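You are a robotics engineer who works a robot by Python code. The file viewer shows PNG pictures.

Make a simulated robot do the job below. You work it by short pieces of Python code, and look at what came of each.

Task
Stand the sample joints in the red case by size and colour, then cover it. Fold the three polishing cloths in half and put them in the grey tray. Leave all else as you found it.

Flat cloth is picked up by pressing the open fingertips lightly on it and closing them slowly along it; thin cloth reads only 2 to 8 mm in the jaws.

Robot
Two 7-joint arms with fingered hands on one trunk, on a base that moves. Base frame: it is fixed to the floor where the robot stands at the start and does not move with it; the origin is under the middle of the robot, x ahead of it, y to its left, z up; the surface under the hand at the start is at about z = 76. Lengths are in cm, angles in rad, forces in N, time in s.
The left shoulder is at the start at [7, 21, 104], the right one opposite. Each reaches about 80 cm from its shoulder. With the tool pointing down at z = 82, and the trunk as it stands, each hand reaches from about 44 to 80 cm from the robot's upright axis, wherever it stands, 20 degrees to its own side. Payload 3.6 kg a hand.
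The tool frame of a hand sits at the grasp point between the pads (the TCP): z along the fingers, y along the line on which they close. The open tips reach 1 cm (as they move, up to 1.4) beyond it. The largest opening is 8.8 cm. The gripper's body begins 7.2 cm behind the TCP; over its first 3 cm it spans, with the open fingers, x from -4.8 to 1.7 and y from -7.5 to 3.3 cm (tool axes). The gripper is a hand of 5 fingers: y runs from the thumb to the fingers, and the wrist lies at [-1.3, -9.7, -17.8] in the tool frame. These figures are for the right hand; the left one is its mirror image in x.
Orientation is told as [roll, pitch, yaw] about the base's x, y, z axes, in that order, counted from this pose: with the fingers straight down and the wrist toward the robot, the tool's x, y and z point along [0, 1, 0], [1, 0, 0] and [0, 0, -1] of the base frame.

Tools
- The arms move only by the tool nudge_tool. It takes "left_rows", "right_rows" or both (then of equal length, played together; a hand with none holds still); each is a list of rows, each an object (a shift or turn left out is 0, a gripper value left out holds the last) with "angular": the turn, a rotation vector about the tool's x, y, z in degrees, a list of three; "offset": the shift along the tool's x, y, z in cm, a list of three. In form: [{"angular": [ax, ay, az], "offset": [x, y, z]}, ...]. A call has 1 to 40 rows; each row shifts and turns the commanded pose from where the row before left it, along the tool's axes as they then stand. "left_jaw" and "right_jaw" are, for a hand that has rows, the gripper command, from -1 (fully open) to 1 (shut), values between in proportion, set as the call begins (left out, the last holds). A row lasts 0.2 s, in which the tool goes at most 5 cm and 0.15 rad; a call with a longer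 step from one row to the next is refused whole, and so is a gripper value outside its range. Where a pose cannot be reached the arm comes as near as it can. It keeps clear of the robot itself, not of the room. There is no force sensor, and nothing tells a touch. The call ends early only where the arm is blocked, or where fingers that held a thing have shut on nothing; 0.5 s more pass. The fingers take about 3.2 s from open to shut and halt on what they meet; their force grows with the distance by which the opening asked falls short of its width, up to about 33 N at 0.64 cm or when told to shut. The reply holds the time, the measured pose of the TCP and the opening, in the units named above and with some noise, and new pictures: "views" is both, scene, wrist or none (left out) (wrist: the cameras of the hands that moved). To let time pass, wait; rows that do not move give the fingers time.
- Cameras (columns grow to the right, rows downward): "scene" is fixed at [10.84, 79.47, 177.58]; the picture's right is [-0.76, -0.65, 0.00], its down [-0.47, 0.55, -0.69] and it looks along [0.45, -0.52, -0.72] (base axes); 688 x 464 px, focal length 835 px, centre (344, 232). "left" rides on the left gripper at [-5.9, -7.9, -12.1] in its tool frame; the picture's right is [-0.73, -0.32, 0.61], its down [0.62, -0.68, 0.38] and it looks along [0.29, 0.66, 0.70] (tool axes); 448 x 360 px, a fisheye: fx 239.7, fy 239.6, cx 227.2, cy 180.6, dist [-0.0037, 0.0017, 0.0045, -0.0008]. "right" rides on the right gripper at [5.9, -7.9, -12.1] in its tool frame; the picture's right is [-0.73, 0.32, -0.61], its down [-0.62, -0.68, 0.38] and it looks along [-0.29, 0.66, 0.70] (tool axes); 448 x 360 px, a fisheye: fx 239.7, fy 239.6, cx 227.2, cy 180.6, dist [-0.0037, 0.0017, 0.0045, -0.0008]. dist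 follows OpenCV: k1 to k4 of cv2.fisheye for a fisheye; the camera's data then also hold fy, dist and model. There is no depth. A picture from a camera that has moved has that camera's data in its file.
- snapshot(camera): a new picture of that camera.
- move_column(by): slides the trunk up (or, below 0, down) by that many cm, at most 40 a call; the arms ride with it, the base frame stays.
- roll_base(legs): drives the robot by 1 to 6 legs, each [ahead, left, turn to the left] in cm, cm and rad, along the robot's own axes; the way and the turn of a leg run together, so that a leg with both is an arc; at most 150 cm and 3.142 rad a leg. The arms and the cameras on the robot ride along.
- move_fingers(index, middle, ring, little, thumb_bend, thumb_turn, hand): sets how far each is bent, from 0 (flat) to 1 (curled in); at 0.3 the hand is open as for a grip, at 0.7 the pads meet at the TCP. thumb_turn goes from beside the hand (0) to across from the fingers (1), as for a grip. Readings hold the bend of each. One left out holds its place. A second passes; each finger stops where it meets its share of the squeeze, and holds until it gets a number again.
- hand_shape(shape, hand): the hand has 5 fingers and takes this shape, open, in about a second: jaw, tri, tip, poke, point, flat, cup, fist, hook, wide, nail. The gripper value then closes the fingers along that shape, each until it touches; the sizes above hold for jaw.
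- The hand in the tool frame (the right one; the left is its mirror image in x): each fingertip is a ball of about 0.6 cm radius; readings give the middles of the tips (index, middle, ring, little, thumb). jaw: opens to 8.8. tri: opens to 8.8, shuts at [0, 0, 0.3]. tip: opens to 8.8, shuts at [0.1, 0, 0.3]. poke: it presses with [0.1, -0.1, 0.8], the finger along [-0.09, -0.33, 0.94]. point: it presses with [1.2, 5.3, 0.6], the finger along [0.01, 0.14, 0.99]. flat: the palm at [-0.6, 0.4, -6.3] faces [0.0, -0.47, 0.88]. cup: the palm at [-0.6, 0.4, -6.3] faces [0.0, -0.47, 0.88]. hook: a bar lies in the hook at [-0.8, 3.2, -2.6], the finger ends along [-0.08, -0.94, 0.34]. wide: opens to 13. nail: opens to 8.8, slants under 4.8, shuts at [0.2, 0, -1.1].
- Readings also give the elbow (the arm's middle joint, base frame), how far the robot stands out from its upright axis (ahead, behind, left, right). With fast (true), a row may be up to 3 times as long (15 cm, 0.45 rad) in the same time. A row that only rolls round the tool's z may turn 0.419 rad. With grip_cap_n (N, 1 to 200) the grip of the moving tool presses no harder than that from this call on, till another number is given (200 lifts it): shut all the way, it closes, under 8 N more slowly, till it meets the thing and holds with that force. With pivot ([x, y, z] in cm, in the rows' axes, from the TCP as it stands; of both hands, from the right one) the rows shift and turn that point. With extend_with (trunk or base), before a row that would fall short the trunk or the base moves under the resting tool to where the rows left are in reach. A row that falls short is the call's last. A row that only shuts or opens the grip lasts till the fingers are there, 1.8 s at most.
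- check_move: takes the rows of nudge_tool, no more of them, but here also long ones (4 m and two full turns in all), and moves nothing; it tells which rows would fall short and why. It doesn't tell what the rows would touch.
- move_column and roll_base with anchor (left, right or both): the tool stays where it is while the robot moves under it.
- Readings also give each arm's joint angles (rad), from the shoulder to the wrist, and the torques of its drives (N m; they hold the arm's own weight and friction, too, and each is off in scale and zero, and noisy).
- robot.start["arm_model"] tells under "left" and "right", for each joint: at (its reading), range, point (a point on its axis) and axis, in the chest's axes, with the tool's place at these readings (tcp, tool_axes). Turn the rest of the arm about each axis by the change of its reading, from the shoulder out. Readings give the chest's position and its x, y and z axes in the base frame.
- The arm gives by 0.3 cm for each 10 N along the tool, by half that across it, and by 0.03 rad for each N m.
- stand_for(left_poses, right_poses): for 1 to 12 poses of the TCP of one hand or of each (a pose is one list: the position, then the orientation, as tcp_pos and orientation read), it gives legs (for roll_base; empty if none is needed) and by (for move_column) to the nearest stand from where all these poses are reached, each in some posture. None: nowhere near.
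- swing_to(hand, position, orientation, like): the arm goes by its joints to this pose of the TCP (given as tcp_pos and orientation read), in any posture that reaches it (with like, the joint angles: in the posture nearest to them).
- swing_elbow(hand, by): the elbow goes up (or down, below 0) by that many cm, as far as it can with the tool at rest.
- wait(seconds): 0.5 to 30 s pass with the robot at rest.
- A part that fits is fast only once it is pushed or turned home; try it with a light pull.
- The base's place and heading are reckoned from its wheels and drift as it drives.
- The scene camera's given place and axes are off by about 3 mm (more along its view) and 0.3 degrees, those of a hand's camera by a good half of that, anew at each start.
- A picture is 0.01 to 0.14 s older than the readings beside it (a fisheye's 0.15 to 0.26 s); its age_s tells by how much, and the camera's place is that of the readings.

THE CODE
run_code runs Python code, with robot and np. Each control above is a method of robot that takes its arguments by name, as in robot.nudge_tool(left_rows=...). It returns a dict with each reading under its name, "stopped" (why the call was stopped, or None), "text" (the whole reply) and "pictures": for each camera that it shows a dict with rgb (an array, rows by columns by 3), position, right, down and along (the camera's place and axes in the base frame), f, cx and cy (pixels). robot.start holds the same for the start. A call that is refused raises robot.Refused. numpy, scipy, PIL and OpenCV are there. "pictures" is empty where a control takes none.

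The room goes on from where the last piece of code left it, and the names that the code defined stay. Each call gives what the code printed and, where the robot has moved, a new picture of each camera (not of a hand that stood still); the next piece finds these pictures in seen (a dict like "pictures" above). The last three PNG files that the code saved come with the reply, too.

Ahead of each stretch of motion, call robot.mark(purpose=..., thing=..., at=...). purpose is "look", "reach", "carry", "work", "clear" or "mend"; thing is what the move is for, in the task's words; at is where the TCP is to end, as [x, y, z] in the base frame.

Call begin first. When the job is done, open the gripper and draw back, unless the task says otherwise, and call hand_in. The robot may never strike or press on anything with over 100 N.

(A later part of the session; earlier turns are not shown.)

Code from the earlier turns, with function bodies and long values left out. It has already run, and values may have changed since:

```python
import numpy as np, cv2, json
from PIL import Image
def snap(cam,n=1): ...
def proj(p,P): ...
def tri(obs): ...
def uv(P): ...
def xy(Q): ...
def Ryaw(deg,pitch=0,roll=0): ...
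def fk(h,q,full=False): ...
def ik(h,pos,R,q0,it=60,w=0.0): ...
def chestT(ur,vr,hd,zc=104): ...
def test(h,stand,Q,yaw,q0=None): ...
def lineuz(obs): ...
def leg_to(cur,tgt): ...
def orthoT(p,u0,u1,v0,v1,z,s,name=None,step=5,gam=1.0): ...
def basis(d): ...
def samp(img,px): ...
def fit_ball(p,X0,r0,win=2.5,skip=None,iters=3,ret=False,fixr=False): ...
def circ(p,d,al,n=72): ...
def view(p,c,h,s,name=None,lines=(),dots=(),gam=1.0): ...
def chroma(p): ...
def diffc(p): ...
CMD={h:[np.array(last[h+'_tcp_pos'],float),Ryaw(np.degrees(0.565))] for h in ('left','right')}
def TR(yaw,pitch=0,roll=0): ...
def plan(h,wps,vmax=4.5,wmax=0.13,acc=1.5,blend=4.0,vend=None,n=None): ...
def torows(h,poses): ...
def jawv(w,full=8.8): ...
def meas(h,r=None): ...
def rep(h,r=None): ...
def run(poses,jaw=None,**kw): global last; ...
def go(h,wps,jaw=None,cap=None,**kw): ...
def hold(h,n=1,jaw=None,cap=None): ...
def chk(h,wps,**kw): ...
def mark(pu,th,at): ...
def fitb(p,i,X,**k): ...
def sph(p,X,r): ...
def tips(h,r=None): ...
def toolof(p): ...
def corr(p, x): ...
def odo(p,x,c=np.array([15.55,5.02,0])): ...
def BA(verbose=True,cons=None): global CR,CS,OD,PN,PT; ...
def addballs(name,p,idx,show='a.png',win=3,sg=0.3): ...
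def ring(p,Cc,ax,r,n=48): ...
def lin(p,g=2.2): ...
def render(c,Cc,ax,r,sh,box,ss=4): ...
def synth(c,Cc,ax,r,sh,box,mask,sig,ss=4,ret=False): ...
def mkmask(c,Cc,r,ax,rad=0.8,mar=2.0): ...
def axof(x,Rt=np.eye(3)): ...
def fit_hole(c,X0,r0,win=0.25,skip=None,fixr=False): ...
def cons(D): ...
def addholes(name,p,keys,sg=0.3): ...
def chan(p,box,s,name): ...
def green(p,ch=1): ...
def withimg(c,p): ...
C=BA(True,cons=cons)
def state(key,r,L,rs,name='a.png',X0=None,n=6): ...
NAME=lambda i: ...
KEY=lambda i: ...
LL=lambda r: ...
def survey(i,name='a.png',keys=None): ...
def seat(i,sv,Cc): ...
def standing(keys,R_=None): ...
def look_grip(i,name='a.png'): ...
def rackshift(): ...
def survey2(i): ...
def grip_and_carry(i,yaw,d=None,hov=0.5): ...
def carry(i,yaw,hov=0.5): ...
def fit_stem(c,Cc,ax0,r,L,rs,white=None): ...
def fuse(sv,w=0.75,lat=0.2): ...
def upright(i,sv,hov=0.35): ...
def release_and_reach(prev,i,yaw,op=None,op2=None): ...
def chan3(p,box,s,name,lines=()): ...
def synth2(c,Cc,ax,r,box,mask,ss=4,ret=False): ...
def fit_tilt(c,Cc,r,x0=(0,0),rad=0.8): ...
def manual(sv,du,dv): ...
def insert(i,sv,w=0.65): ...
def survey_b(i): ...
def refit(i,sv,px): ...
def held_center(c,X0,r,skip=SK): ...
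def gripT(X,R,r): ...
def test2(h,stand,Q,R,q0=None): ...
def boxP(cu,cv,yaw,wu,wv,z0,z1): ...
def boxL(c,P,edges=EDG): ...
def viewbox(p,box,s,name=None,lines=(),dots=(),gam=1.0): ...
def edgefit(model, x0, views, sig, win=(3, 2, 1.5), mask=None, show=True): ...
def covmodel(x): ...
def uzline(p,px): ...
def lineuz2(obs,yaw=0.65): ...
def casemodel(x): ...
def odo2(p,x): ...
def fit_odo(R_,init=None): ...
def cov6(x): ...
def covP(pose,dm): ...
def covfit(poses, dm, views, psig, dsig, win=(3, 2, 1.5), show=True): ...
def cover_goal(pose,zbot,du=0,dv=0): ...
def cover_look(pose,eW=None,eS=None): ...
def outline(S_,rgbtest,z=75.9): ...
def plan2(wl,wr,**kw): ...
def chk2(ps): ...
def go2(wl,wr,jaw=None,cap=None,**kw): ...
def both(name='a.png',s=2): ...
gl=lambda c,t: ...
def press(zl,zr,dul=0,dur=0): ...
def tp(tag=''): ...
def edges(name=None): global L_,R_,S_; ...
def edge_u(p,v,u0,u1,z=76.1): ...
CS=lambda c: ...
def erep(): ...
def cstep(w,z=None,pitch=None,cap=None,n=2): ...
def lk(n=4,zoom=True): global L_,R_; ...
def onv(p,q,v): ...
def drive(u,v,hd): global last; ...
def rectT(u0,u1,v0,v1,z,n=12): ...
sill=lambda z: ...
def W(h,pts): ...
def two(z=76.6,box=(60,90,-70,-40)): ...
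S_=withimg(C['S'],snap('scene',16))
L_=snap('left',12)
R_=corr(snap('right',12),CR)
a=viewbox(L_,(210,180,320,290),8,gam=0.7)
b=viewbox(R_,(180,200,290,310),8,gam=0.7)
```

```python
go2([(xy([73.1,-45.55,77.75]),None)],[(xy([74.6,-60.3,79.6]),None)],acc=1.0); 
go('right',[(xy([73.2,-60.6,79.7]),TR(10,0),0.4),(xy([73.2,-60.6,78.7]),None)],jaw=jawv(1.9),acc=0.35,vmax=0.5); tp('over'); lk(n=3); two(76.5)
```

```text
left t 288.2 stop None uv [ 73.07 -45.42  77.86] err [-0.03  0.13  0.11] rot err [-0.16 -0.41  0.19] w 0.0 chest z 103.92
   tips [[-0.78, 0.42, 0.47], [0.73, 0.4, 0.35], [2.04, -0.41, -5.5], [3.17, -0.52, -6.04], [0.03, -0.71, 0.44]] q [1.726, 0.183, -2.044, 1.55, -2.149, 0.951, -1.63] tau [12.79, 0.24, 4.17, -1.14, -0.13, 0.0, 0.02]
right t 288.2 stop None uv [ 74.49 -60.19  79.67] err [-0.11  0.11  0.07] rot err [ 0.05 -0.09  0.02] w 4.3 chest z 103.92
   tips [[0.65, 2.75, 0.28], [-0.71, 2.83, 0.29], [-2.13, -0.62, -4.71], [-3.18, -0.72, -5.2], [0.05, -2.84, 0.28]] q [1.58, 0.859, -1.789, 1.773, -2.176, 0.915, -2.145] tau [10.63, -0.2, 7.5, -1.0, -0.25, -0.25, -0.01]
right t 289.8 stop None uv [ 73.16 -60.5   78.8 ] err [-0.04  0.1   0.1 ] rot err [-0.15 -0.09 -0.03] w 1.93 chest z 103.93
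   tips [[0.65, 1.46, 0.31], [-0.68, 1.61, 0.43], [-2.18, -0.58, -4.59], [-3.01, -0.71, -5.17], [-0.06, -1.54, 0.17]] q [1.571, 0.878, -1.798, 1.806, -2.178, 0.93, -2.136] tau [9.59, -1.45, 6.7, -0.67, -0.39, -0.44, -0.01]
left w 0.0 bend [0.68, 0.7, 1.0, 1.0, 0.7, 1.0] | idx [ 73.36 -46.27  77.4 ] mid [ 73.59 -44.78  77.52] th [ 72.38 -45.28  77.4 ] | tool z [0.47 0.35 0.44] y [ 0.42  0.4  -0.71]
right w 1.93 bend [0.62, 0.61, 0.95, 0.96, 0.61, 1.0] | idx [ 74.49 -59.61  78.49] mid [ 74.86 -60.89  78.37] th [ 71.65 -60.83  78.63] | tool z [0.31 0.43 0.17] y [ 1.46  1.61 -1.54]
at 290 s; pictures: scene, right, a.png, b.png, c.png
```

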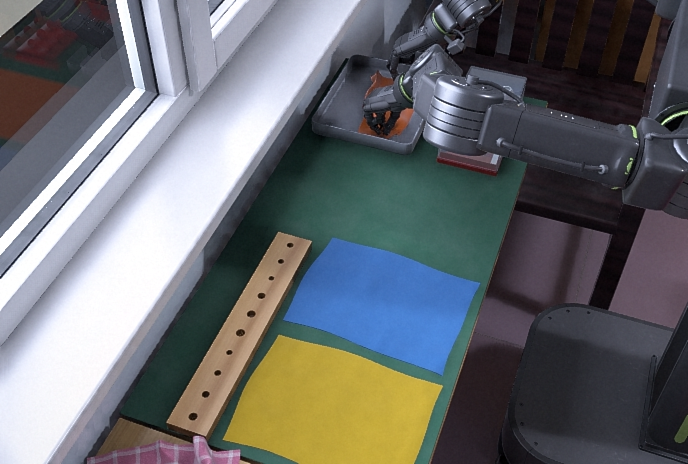

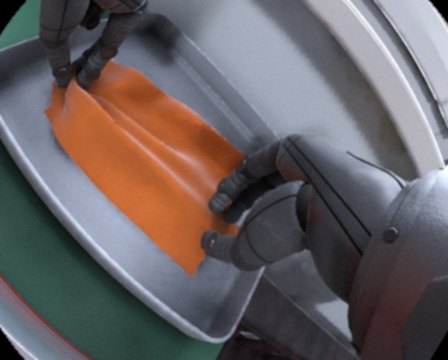

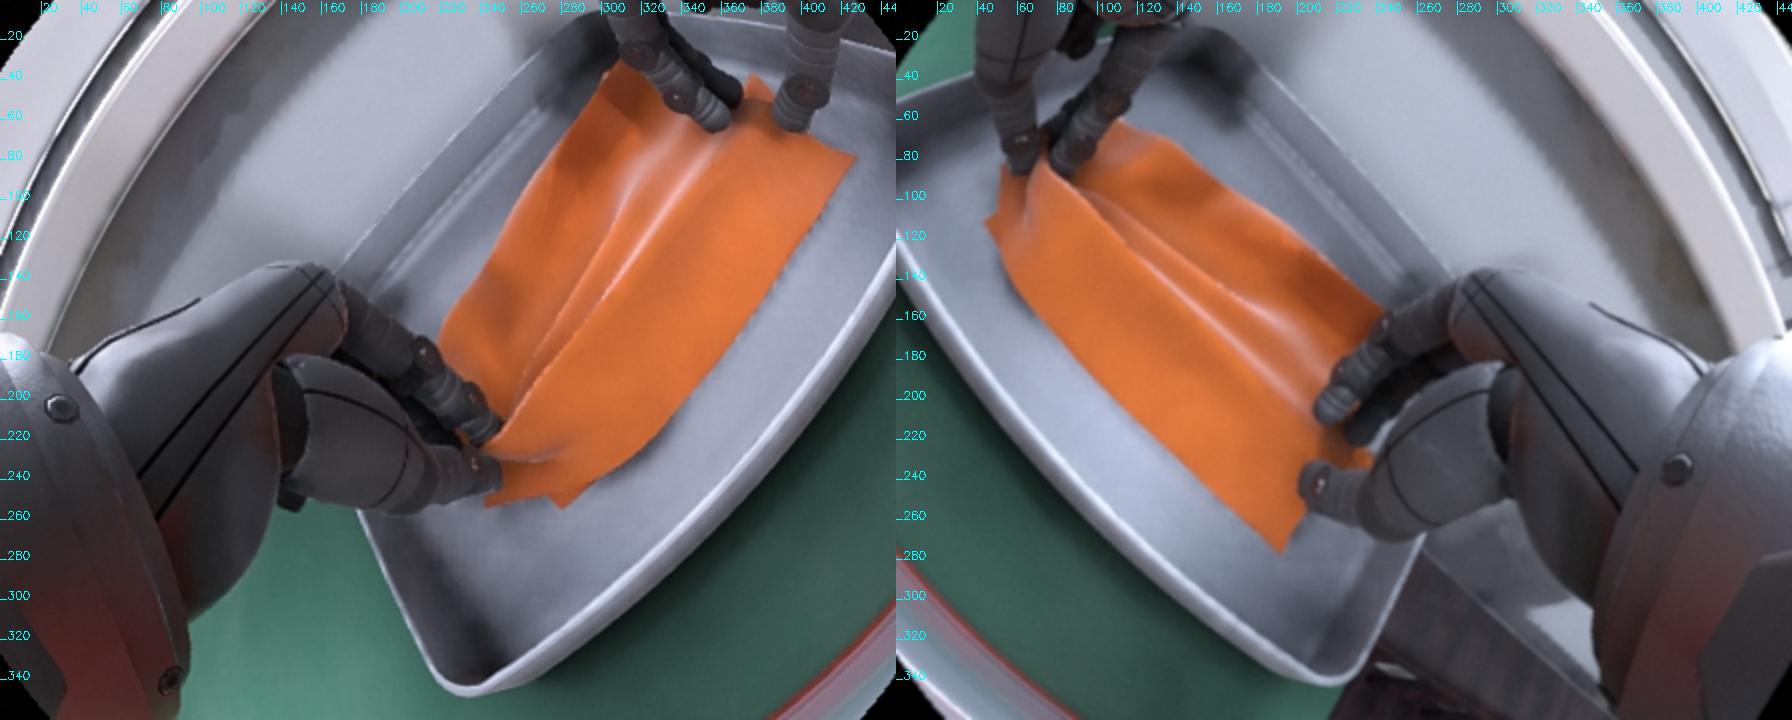

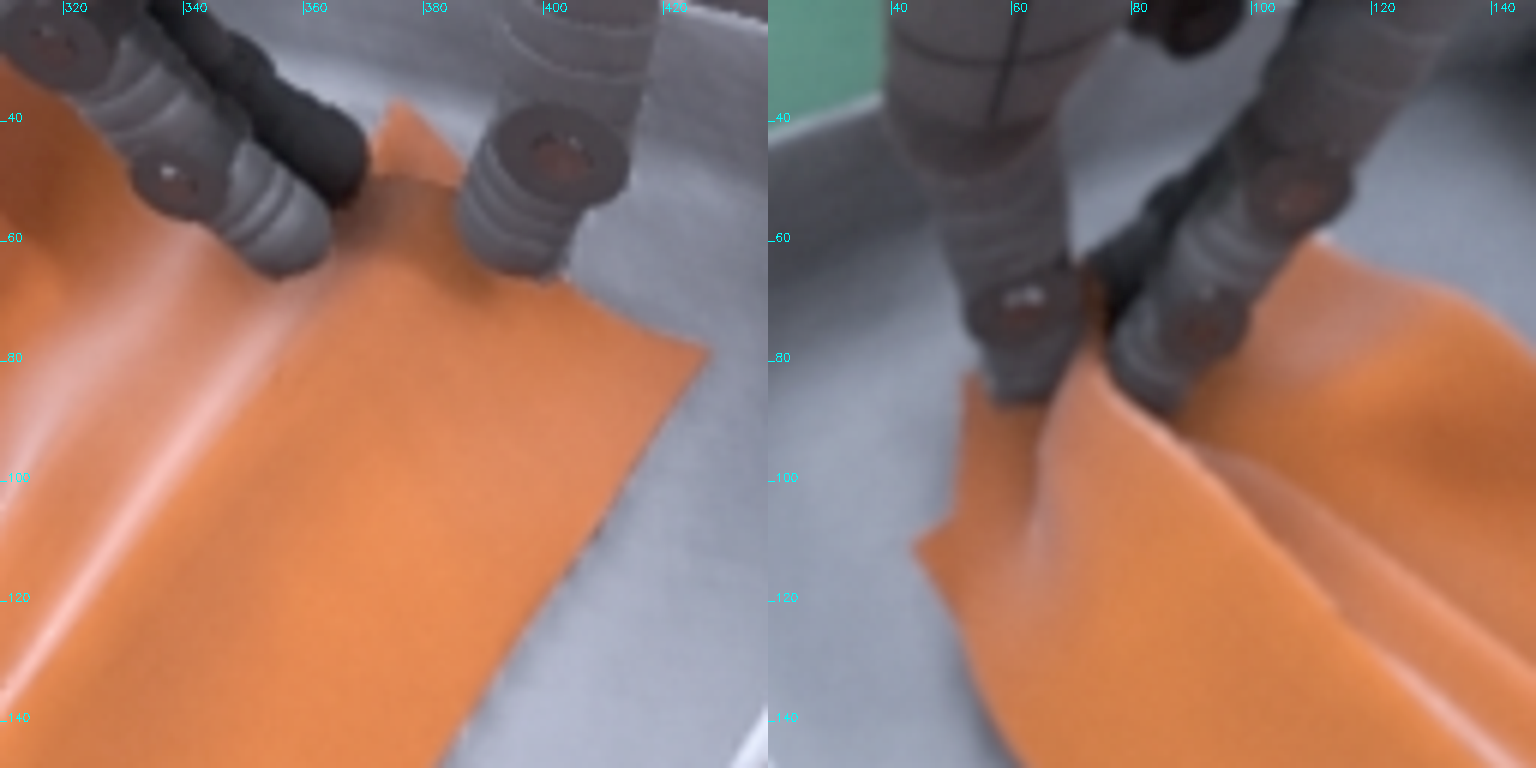

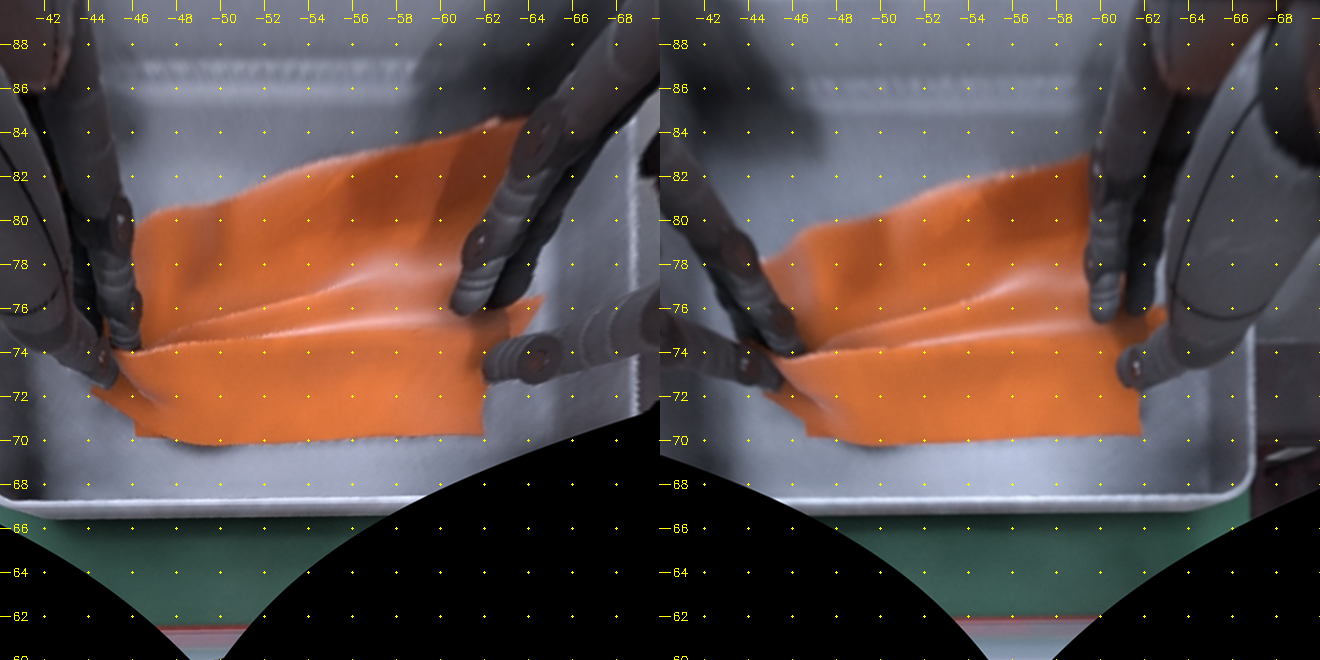

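```python
go('right',[(xy([72.3,-60.6,78.5]),TR(10,-2),0.4),(xy([72.3,-60.6,77.36]),None)],acc=0.5,vmax=0.7,vend=0.25); tp('press'); lk(n=2)
```

```text
right t 291.4 stop None uv [ 72.26 -60.49  77.56] err [-0.04  0.11  0.2 ] rot err [-0.09 -0.19  0.02] w 1.96 chest z 103.93
   tips [[0.69, 1.57, 0.33], [-0.67, 1.58, 0.32], [-2.18, -0.58, -4.59], [-3.11, -0.73, -5.12], [-0.06, -1.54, 0.17]] q [1.531, 0.906, -1.801, 1.859, -2.286, 0.911, -2.063] tau [7.41, -1.67, 4.64, -0.99, 0.0, -0.06, -0.11]
left w 0.0 bend [0.68, 0.7, 1.0, 1.0, 0.7, 1.0] | idx [ 73.38 -46.26  77.43] mid [ 73.61 -44.77  77.55] th [ 72.4  -45.27  77.43] | tool z [0.47 0.35 0.44] y [ 0.42  0.4  -0.71]
right w 1.96 bend [0.62, 0.62, 0.95, 0.96, 0.61, 1.0] | idx [ 73.7  -59.54  77.29] mid [ 73.94 -60.88  77.3 ] th [ 70.76 -60.82  77.33] | tool z [0.33 0.32 0.17] y [ 1.57  1.58 -1.54]
at 291 s; pictures: scene, right, a.png, b.png
```

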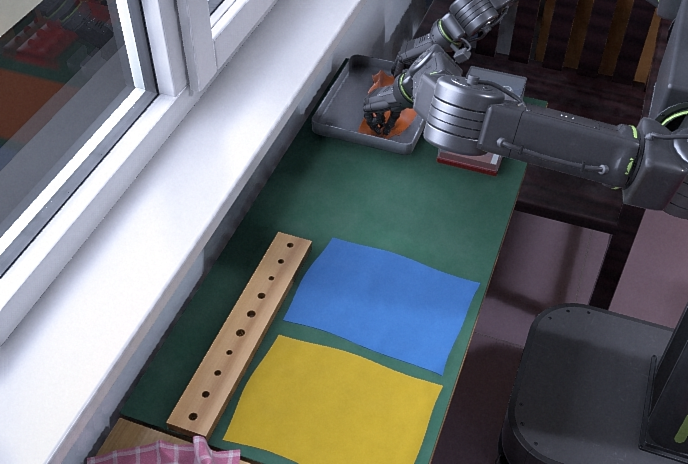

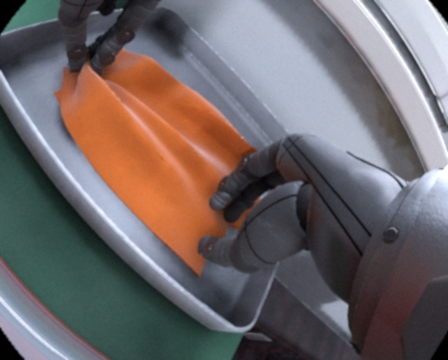

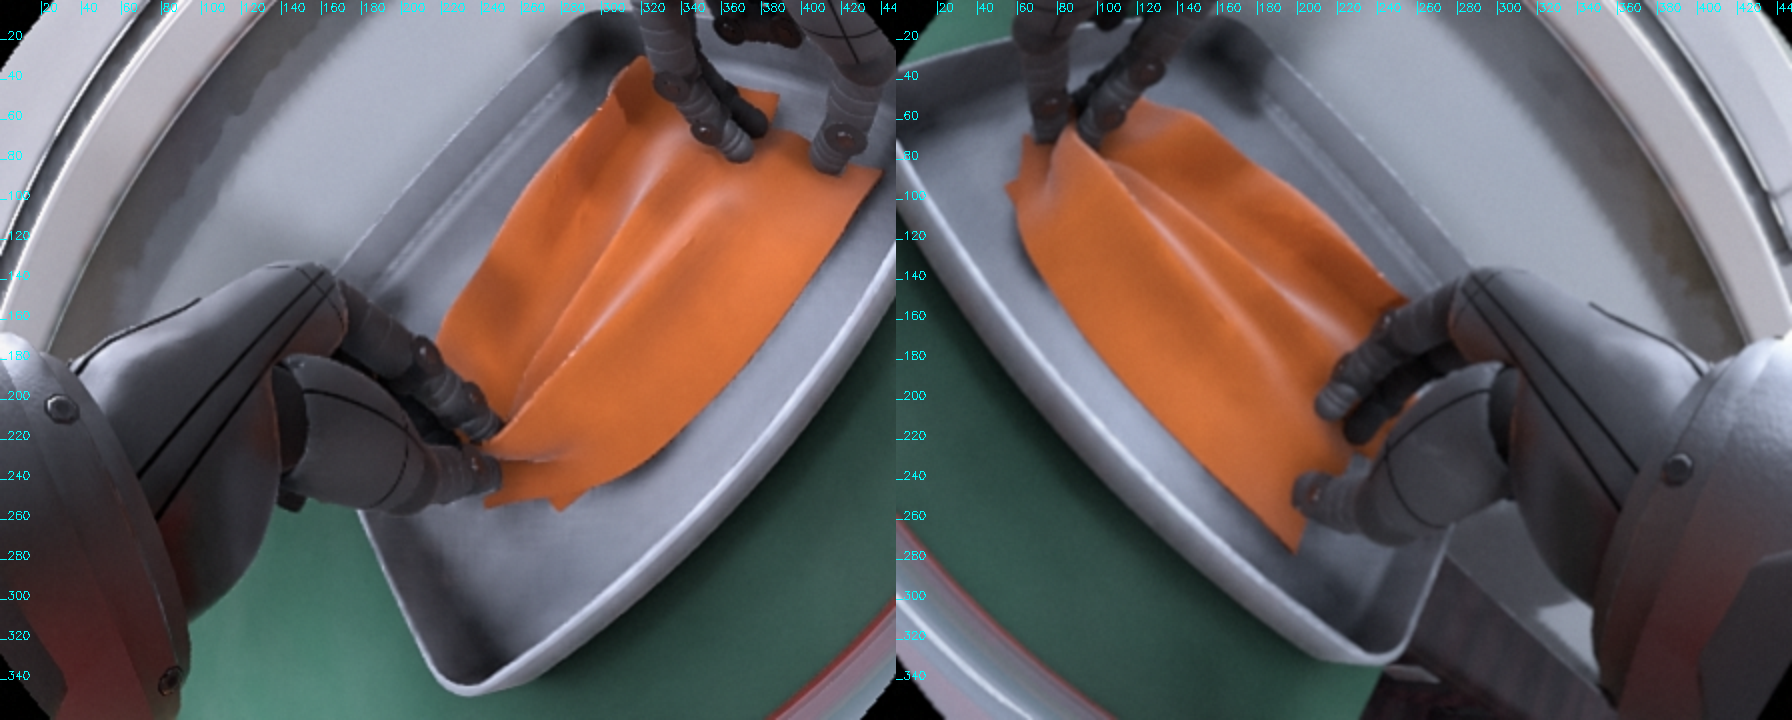

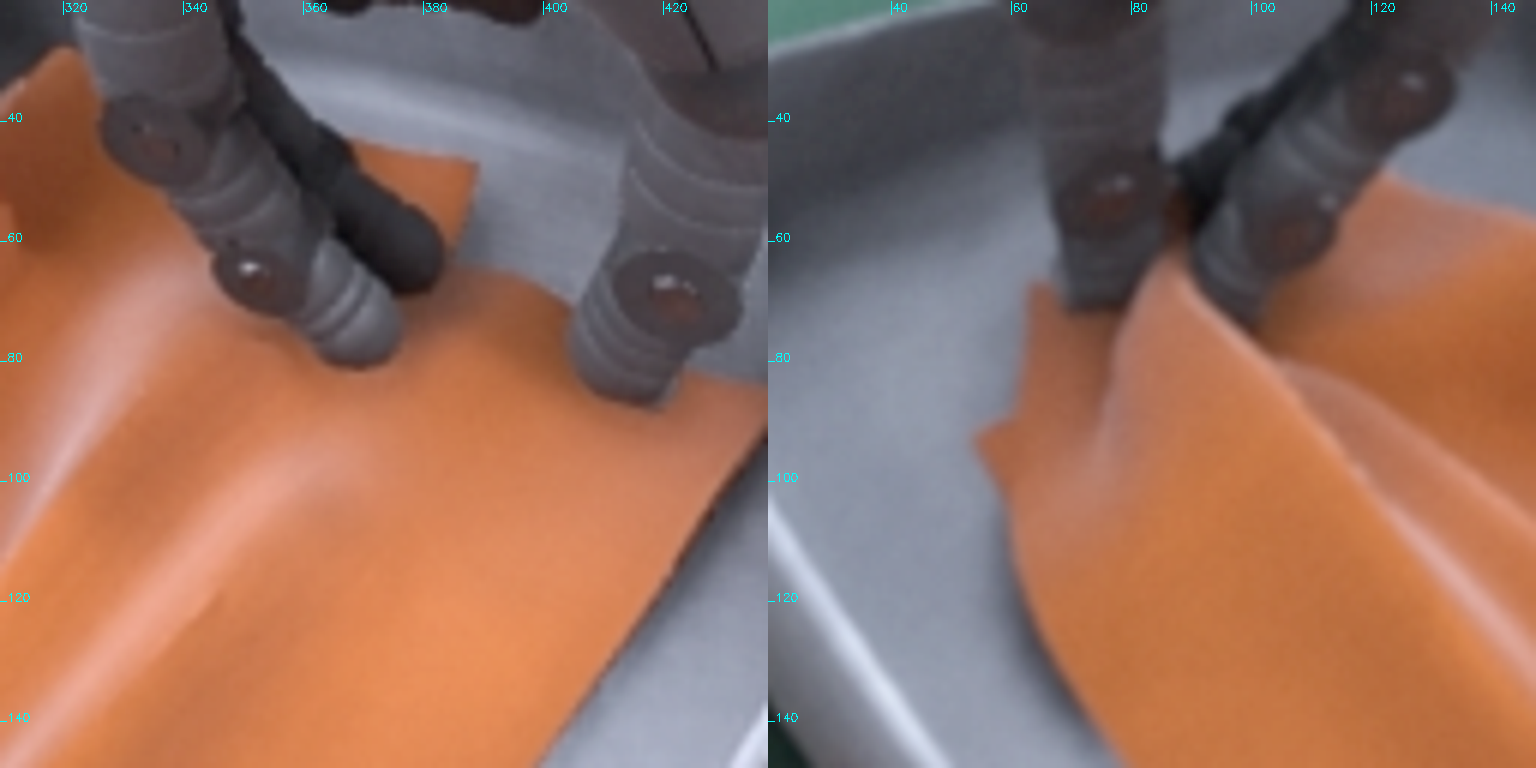

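```python
p=CMD['right'][0].copy(); p[2]=77.33
run({'right':plan('right',[(p,TR(10,-1.5))],n=5)},jawv(0),grip_cap_n=6); tp('shut'); lk(n=4)
S_=withimg(C['S'],snap('scene',16)); viewbox(S_,(345,85,415,155),13,'s.png',gam=0.6,dots=proj(S_,tips('left')[[0,1,4]]))
```

```text
right t 294.0 stop None uv [ 72.23 -60.45  77.69] err [-0.07  0.15  0.36] rot err [-0.03 -0.4   0.02] w 0.0 chest z 103.93
   tips [[0.87, -0.04, 0.4], [-0.63, 0.17, 0.55], [-2.1, -0.57, -5.33], [-3.09, -0.44, -5.9], [0.05, -0.94, 0.38]] q [1.536, 0.902, -1.801, 1.855, -2.272, 0.916, -2.07] tau [6.43, -1.02, 3.37, -0.39, 0.33, 0.15, -0.06]
left w 0.0 bend [0.68, 0.7, 1.0, 1.0, 0.7, 1.0] | idx [ 73.36 -46.23  77.44] mid [ 73.6  -44.74  77.56] th [ 72.39 -45.24  77.44] | tool z [0.47 0.35 0.44] y [ 0.42  0.4  -0.71]
right w 0.0 bend [0.7, 0.7, 1.0, 1.0, 0.7, 1.0] | idx [ 72.05 -59.6   77.29] mid [ 72.53 -61.04  77.15] th [ 71.31 -60.56  77.28] | tool z [0.4  0.55 0.38] y [-0.04  0.17 -0.94]
at 294 s; pictures: scene, right, a.png, b.png, s.png
```

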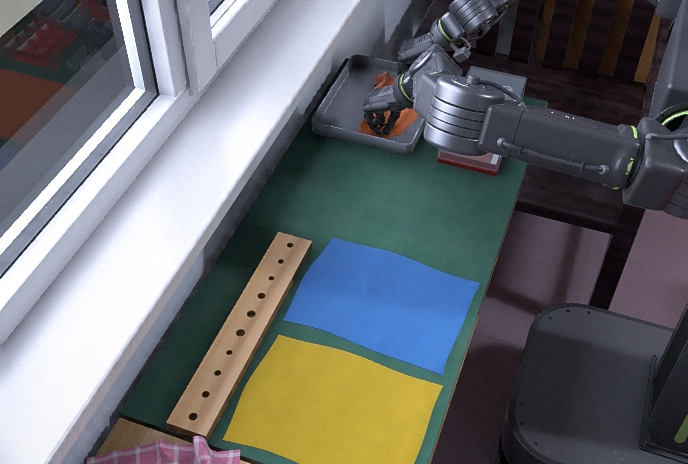

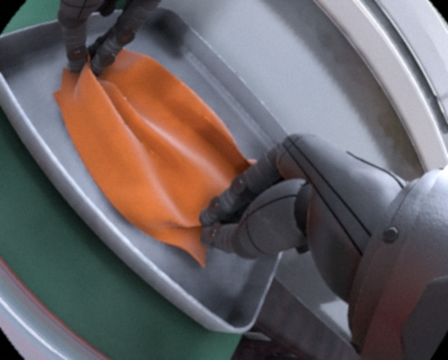

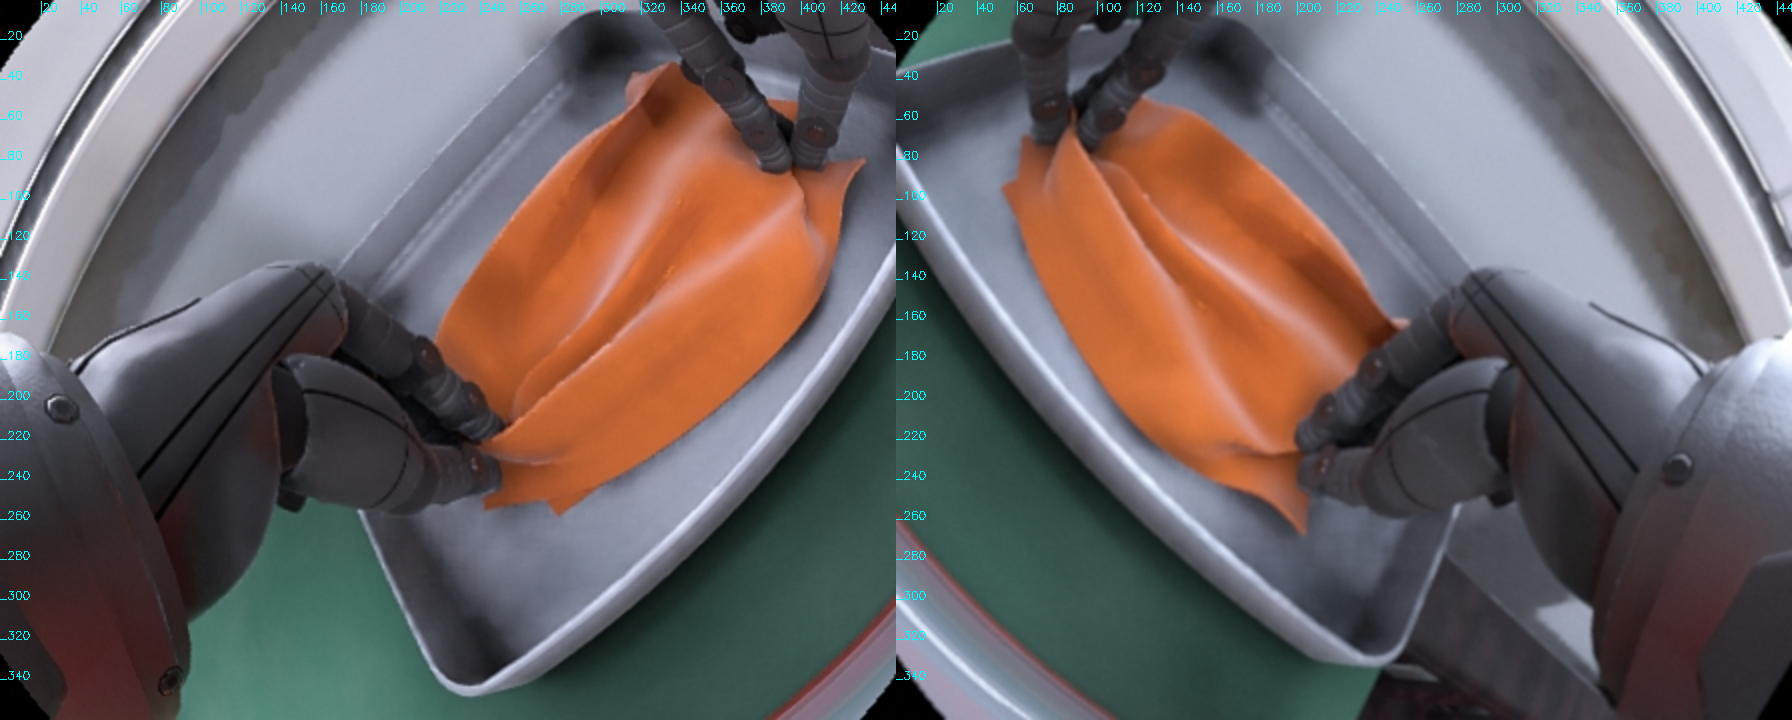

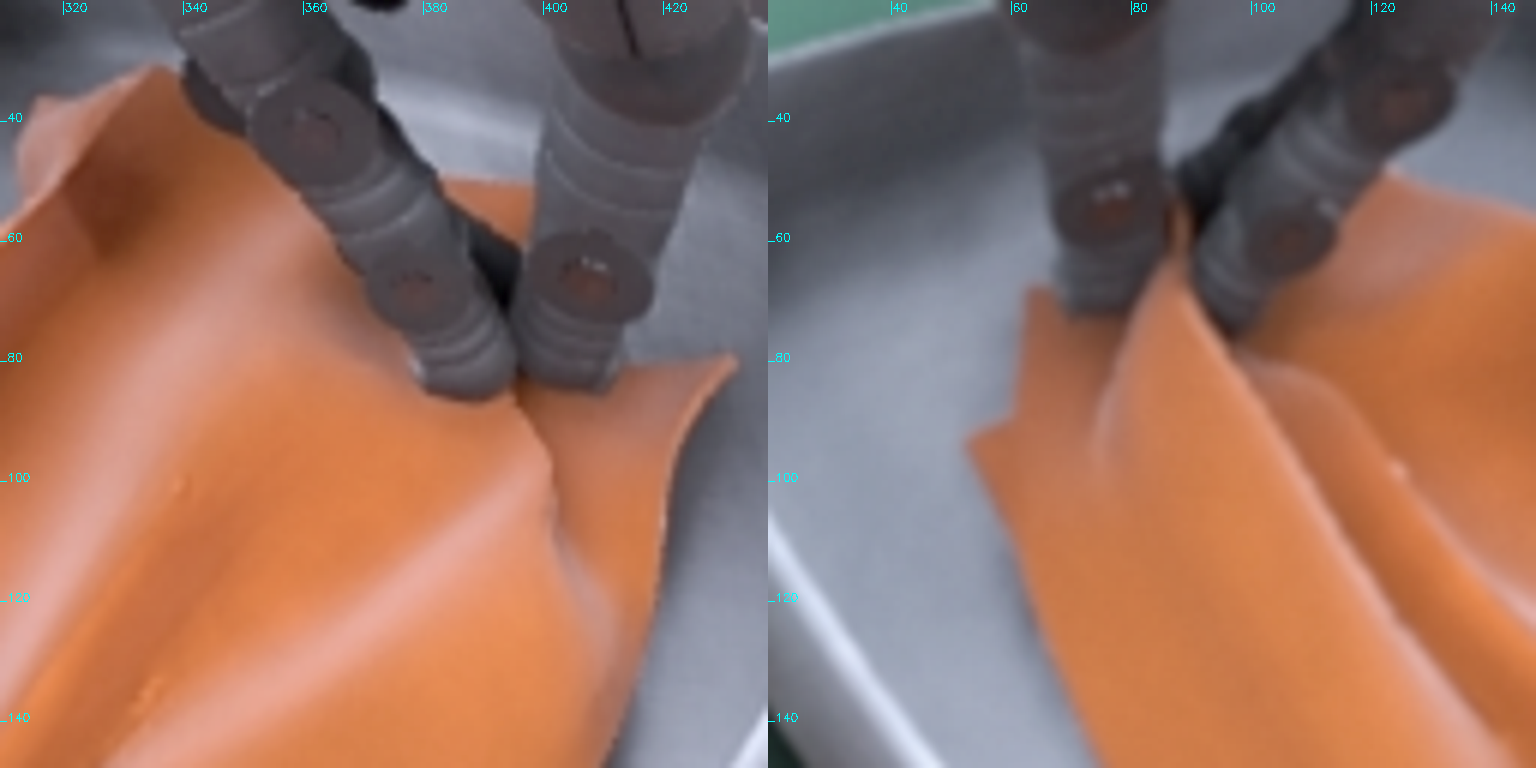

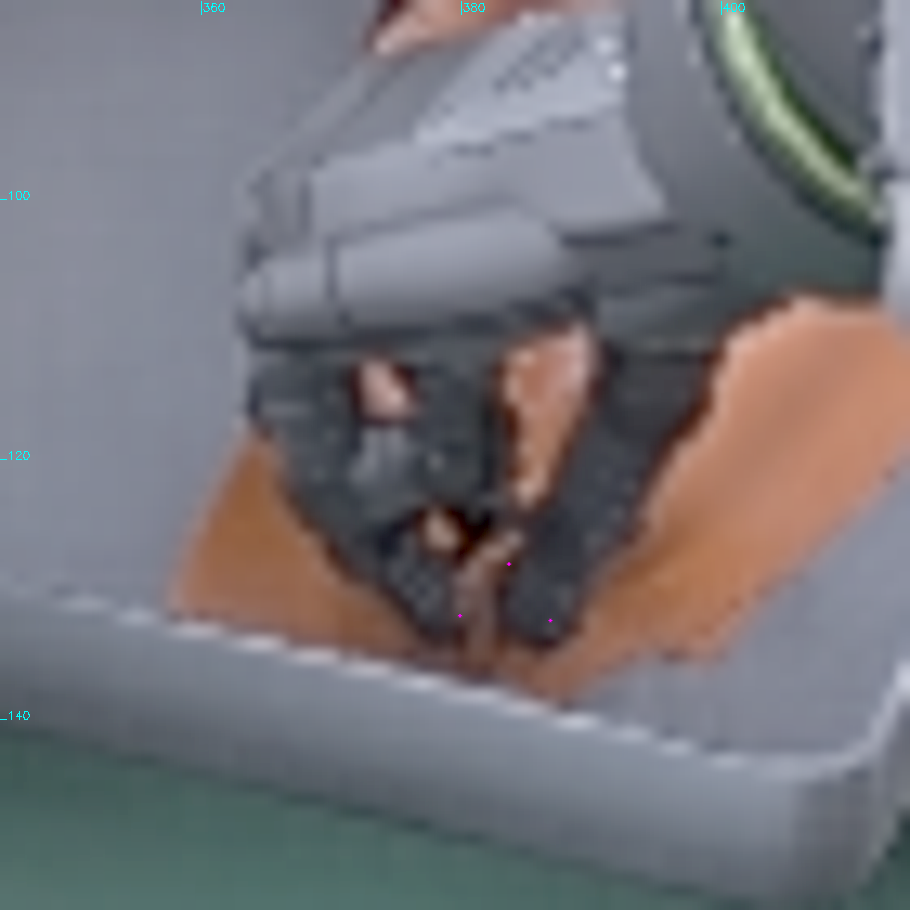

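```python
go2([(xy([73.0,-45.55,78.1]),None)],[(xy([72.3,-60.6,77.55]),None)],acc=1.0)
a=[tuple(CMD['left'])]*2+plan('left',[(xy([72.8,-44.6,78.1]),None,0.3),(xy([72.8,-44.6,77.5]),None)],acc=0.4,vmax=0.45,vend=0.3)
run({'left':a},jawv(1.5)); tp('shifted'); lk(n=4)
S_=withimg(C['S'],snap('scene',16)); viewbox(S_,(345,85,415,155),13,'s.png',gam=0.6,dots=proj(S_,tips('left')[[0,1,4]]))
```

```text
left t 294.8 stop None uv [ 72.98 -45.4   78.17] err [-0.02  0.15  0.07] rot err [-0.05 -0.39  0.08] w 0.0 chest z 103.92
   tips [[-0.78, 0.42, 0.47], [0.73, 0.4, 0.35], [2.04, -0.41, -5.5], [3.17, -0.52, -6.04], [0.03, -0.71, 0.44]] q [1.731, 0.185, -2.04, 1.555, -2.143, 0.955, -1.634] tau [15.09, 1.16, 4.83, -1.36, -0.34, 0.08, 0.03]
right t 294.8 stop None uv [ 72.28 -60.47  77.74] err [-0.02  0.13  0.19] rot err [-0.1  -0.18  0.02] w 0.0 chest z 103.92
   tips [[0.87, -0.04, 0.4], [-0.64, 0.24, 0.37], [-2.1, -0.46, -5.53], [-3.09, -0.44, -5.9], [0.05, -0.94, 0.38]] q [1.538, 0.902, -1.799, 1.857, -2.269, 0.92, -2.073] tau [8.86, 0.57, 5.14, -0.44, -0.26, 0.05, 0.01]
left t 297.3 stop None uv [ 72.76 -44.46  77.64] err [-0.04  0.14  0.14] rot err [-0.16 -0.41  0.08] w 1.47 chest z 103.93
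   tips [[-0.84, 1.4, 0.36], [0.72, 1.32, 0.27], [2.01, -0.61, -4.56], [3.0, -0.6, -5.19], [0.04, -1.4, 0.33]] q [1.728, 0.213, -2.051, 1.583, -2.168, 0.948, -1.62] tau [13.74, 0.24, 4.31, -1.07, -0.24, 0.04, 0.04]
left w 1.47 bend [0.63, 0.63, 0.95, 0.96, 0.64, 1.0] | idx [ 74.01 -45.53  77.32] mid [ 74.19 -43.98  77.4 ] th [ 71.4  -44.18  77.28] | tool z [0.36 0.27 0.33] y [ 1.4   1.32 -1.4 ]
right w 0.0 bend [0.71, 0.71, 1.0, 1.0, 0.7, 1.0] | idx [ 72.07 -59.64  77.34] mid [ 72.61 -61.08  77.38] th [ 71.37 -60.51  77.42] | tool z [0.4  0.37 0.3 ] y [-0.04  0.24 -0.88]
at 297 s; pictures: scene, left, a.png, b.png, s.png
```

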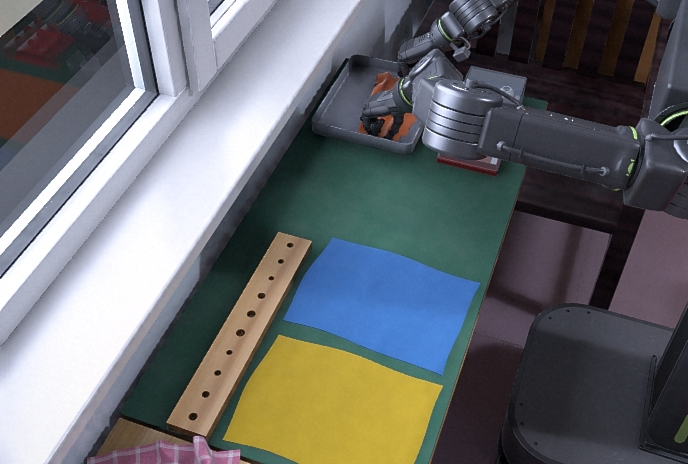

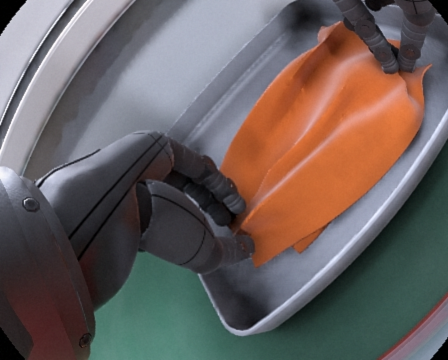

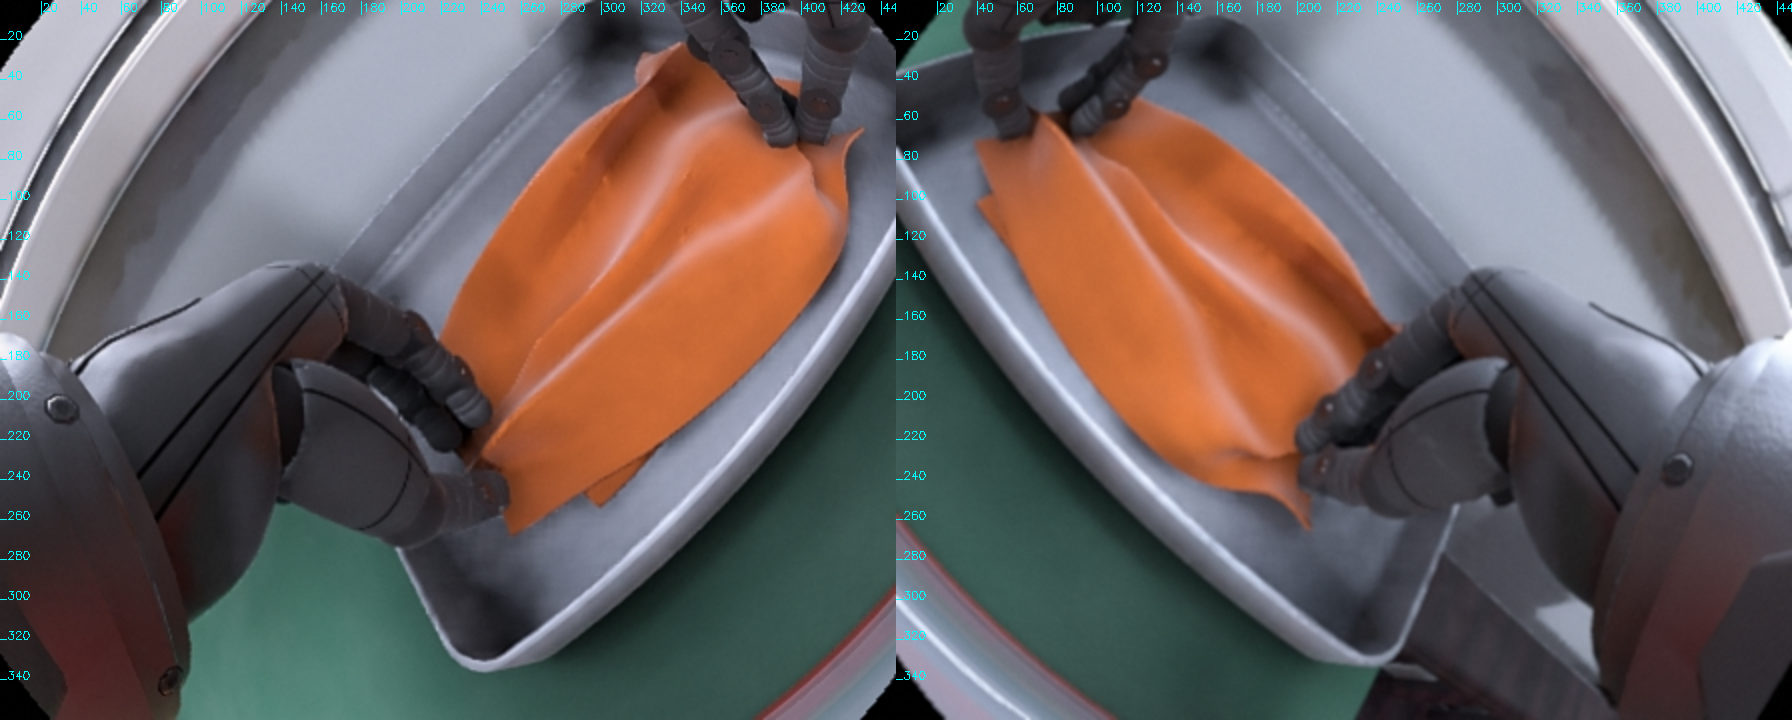

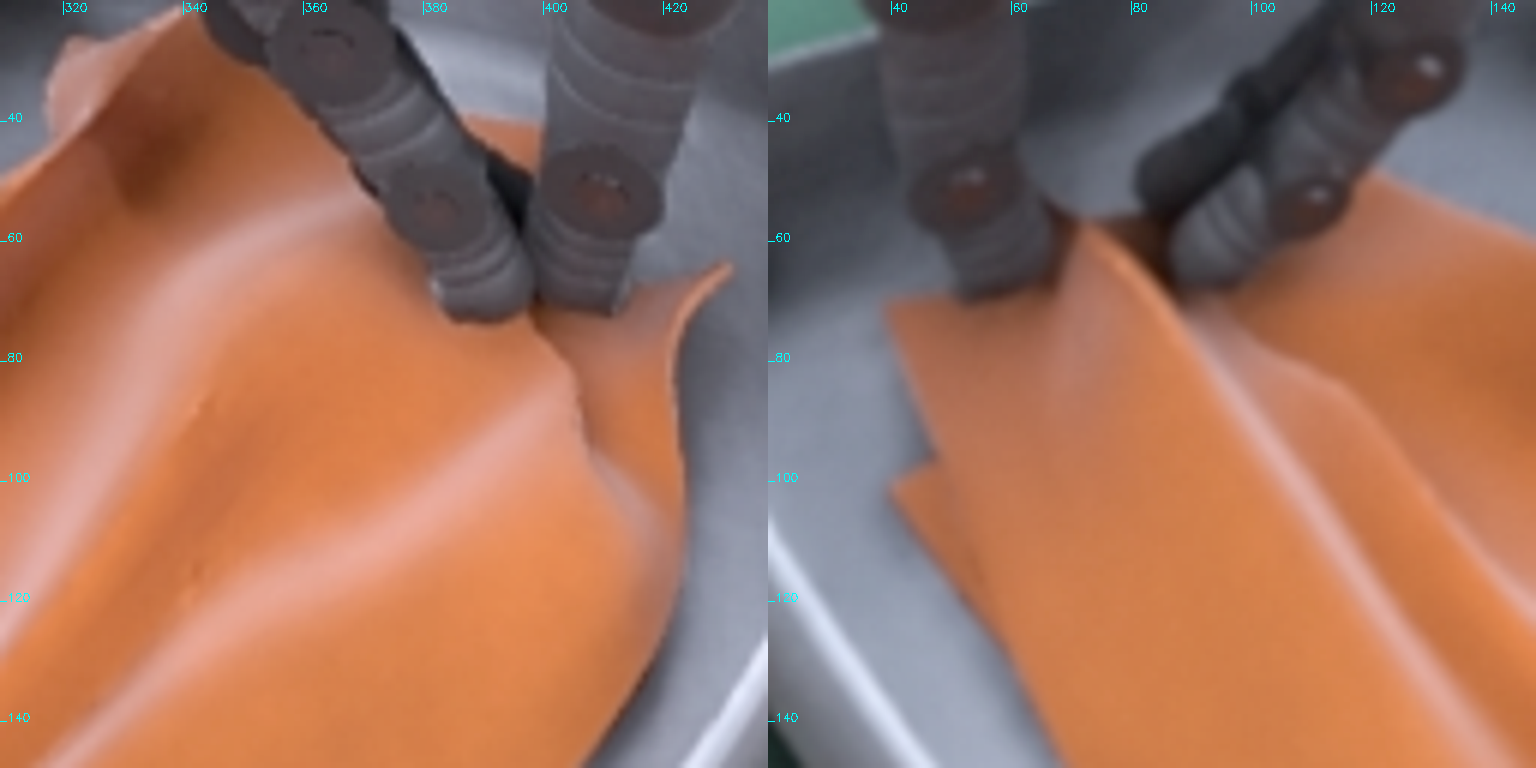

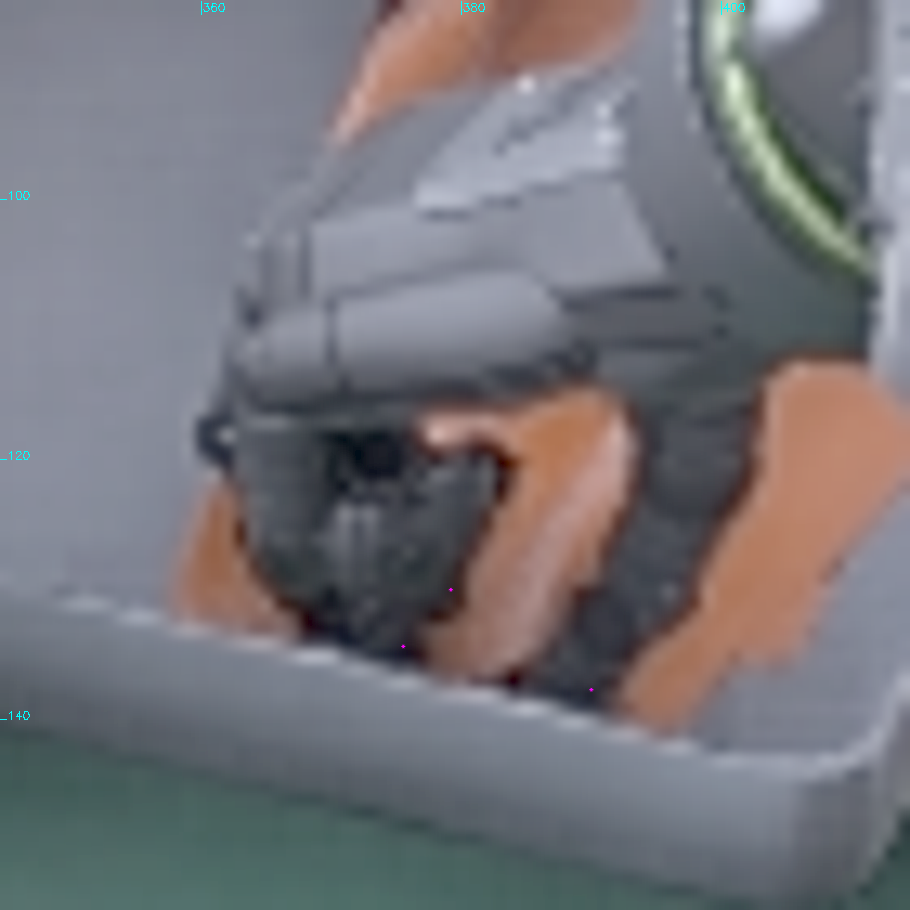

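```python
a=plan('left',[(xy([72.8,-44.8,77.8]),None,0.1),(xy([72.8,-45.05,77.75]),None,0.1),(xy([72.8,-45.05,77.55]),None)],acc=0.4,vmax=0.4,vend=0.3,n=3)
run({'left':a})
run({'left':[tuple(CMD['left'])]*3},jawv(0),grip_cap_n=6); tp('shut')
mark('mend','orange polishing cloth',xy([72.6,-60.5,82.5]))
go2([(xy([73.0,-45.2,82.0]),TR(-10,-3))],[(xy([72.6,-60.5,82.0]),TR(10,-3))],acc=0.4,vmax=1.0,vend=0.7); tp('lift'); lk(n=2)
```

```text
left t 298.4 stop None uv [ 72.81 -44.87  77.64] err [0.01 0.18 0.09] rot err [-0.16 -0.41  0.08] w 1.44 chest z 103.93
   tips [[-0.77, 1.38, 0.23], [0.72, 1.32, 0.27], [2.01, -0.61, -4.56], [3.0, -0.6, -5.19], [0.04, -1.4, 0.33]] q [1.724, 0.199, -2.047, 1.571, -2.162, 0.951, -1.621] tau [13.79, 0.23, 4.55, -1.51, -0.33, -0.15, 0.09]
left t 300.6 stop None uv [ 72.8  -44.9   77.72] err [0.   0.15 0.17] rot err [-0.16 -0.41  0.08] w 0.0 chest z 103.93
   tips [[-0.78, 0.4, 0.37], [0.75, 0.04, 0.4], [2.1, -0.6, -5.22], [2.97, -0.61, -5.83], [-0.05, -0.36, 0.34]] q [1.726, 0.199, -2.047, 1.571, -2.161, 0.951, -1.623] tau [13.32, 0.55, 4.13, -1.44, -0.21, 0.03, 0.03]
left w 0.0 bend [0.69, 0.71, 1.0, 1.0, 0.7, 1.0] | idx [ 73.07 -45.74  77.36] mid [ 72.98 -44.17  77.32] th [ 72.45 -44.89  77.37] | tool z [0.37 0.4  0.34] y [ 0.4   0.04 -0.36]
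right w 0.0 bend [0.71, 0.71, 1.0, 1.0, 0.7, 1.0] | idx [ 72.06 -59.64  77.34] mid [ 72.59 -61.08  77.38] th [ 71.36 -60.52  77.42] | tool z [0.4  0.37 0.3 ] y [-0.04  0.24 -0.88]
left t 302.6 stop None uv [ 73.03 -45.08  81.98] err [ 0.03  0.12 -0.02] rot err [-0.18  0.05  0.08] w 0.0 chest z 103.98
   tips [[-0.78, 0.4, 0.37], [0.75, 0.04, 0.4], [2.05, -0.43, -5.48], [3.09, -0.53, -5.96], [-0.05, -0.36, 0.34]] q [1.813, 0.215, -2.025, 1.613, -2.101, 0.976, -1.641] tau [14.76, 0.47, 4.95, -1.75, -0.45, -0.09, 0.07]
right t 302.6 stop None uv [ 72.54 -60.4   82.06] err [-0.06  0.1   0.06] rot err [-0.29 -0.08  0.01] w 0.0 chest z 103.98
   tips [[0.65, -0.2, 0.21], [-0.48, 0.16, 0.47], [-2.1, -0.46, -5.53], [-3.09, -0.44, -5.9], [-0.05, -0.76, 0.46]] q [1.611, 0.925, -1.763, 1.894, -2.197, 0.974, -2.112] tau [9.65, -0.5, 6.66, -0.62, -0.25, -0.27, -0.01]
left w 0.0 bend [0.69, 0.71, 1.0, 1.0, 0.7, 1.0] | idx [ 73.3  -45.92  81.63] mid [ 73.22 -44.35  81.58] th [ 72.68 -45.07  81.62] | tool z [0.37 0.4  0.34] y [ 0.4   0.04 -0.36]
right w 0.0 bend [0.71, 0.7, 1.0, 1.0, 0.7, 1.0] | idx [ 72.24 -59.8   81.84] mid [ 72.8  -60.84  81.6 ] th [ 71.82 -60.58  81.56] | tool z [0.21 0.47 0.46] y [-0.2   0.16 -0.76]
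at 303 s; pictures: scene, right, left, a.png, b.png
```

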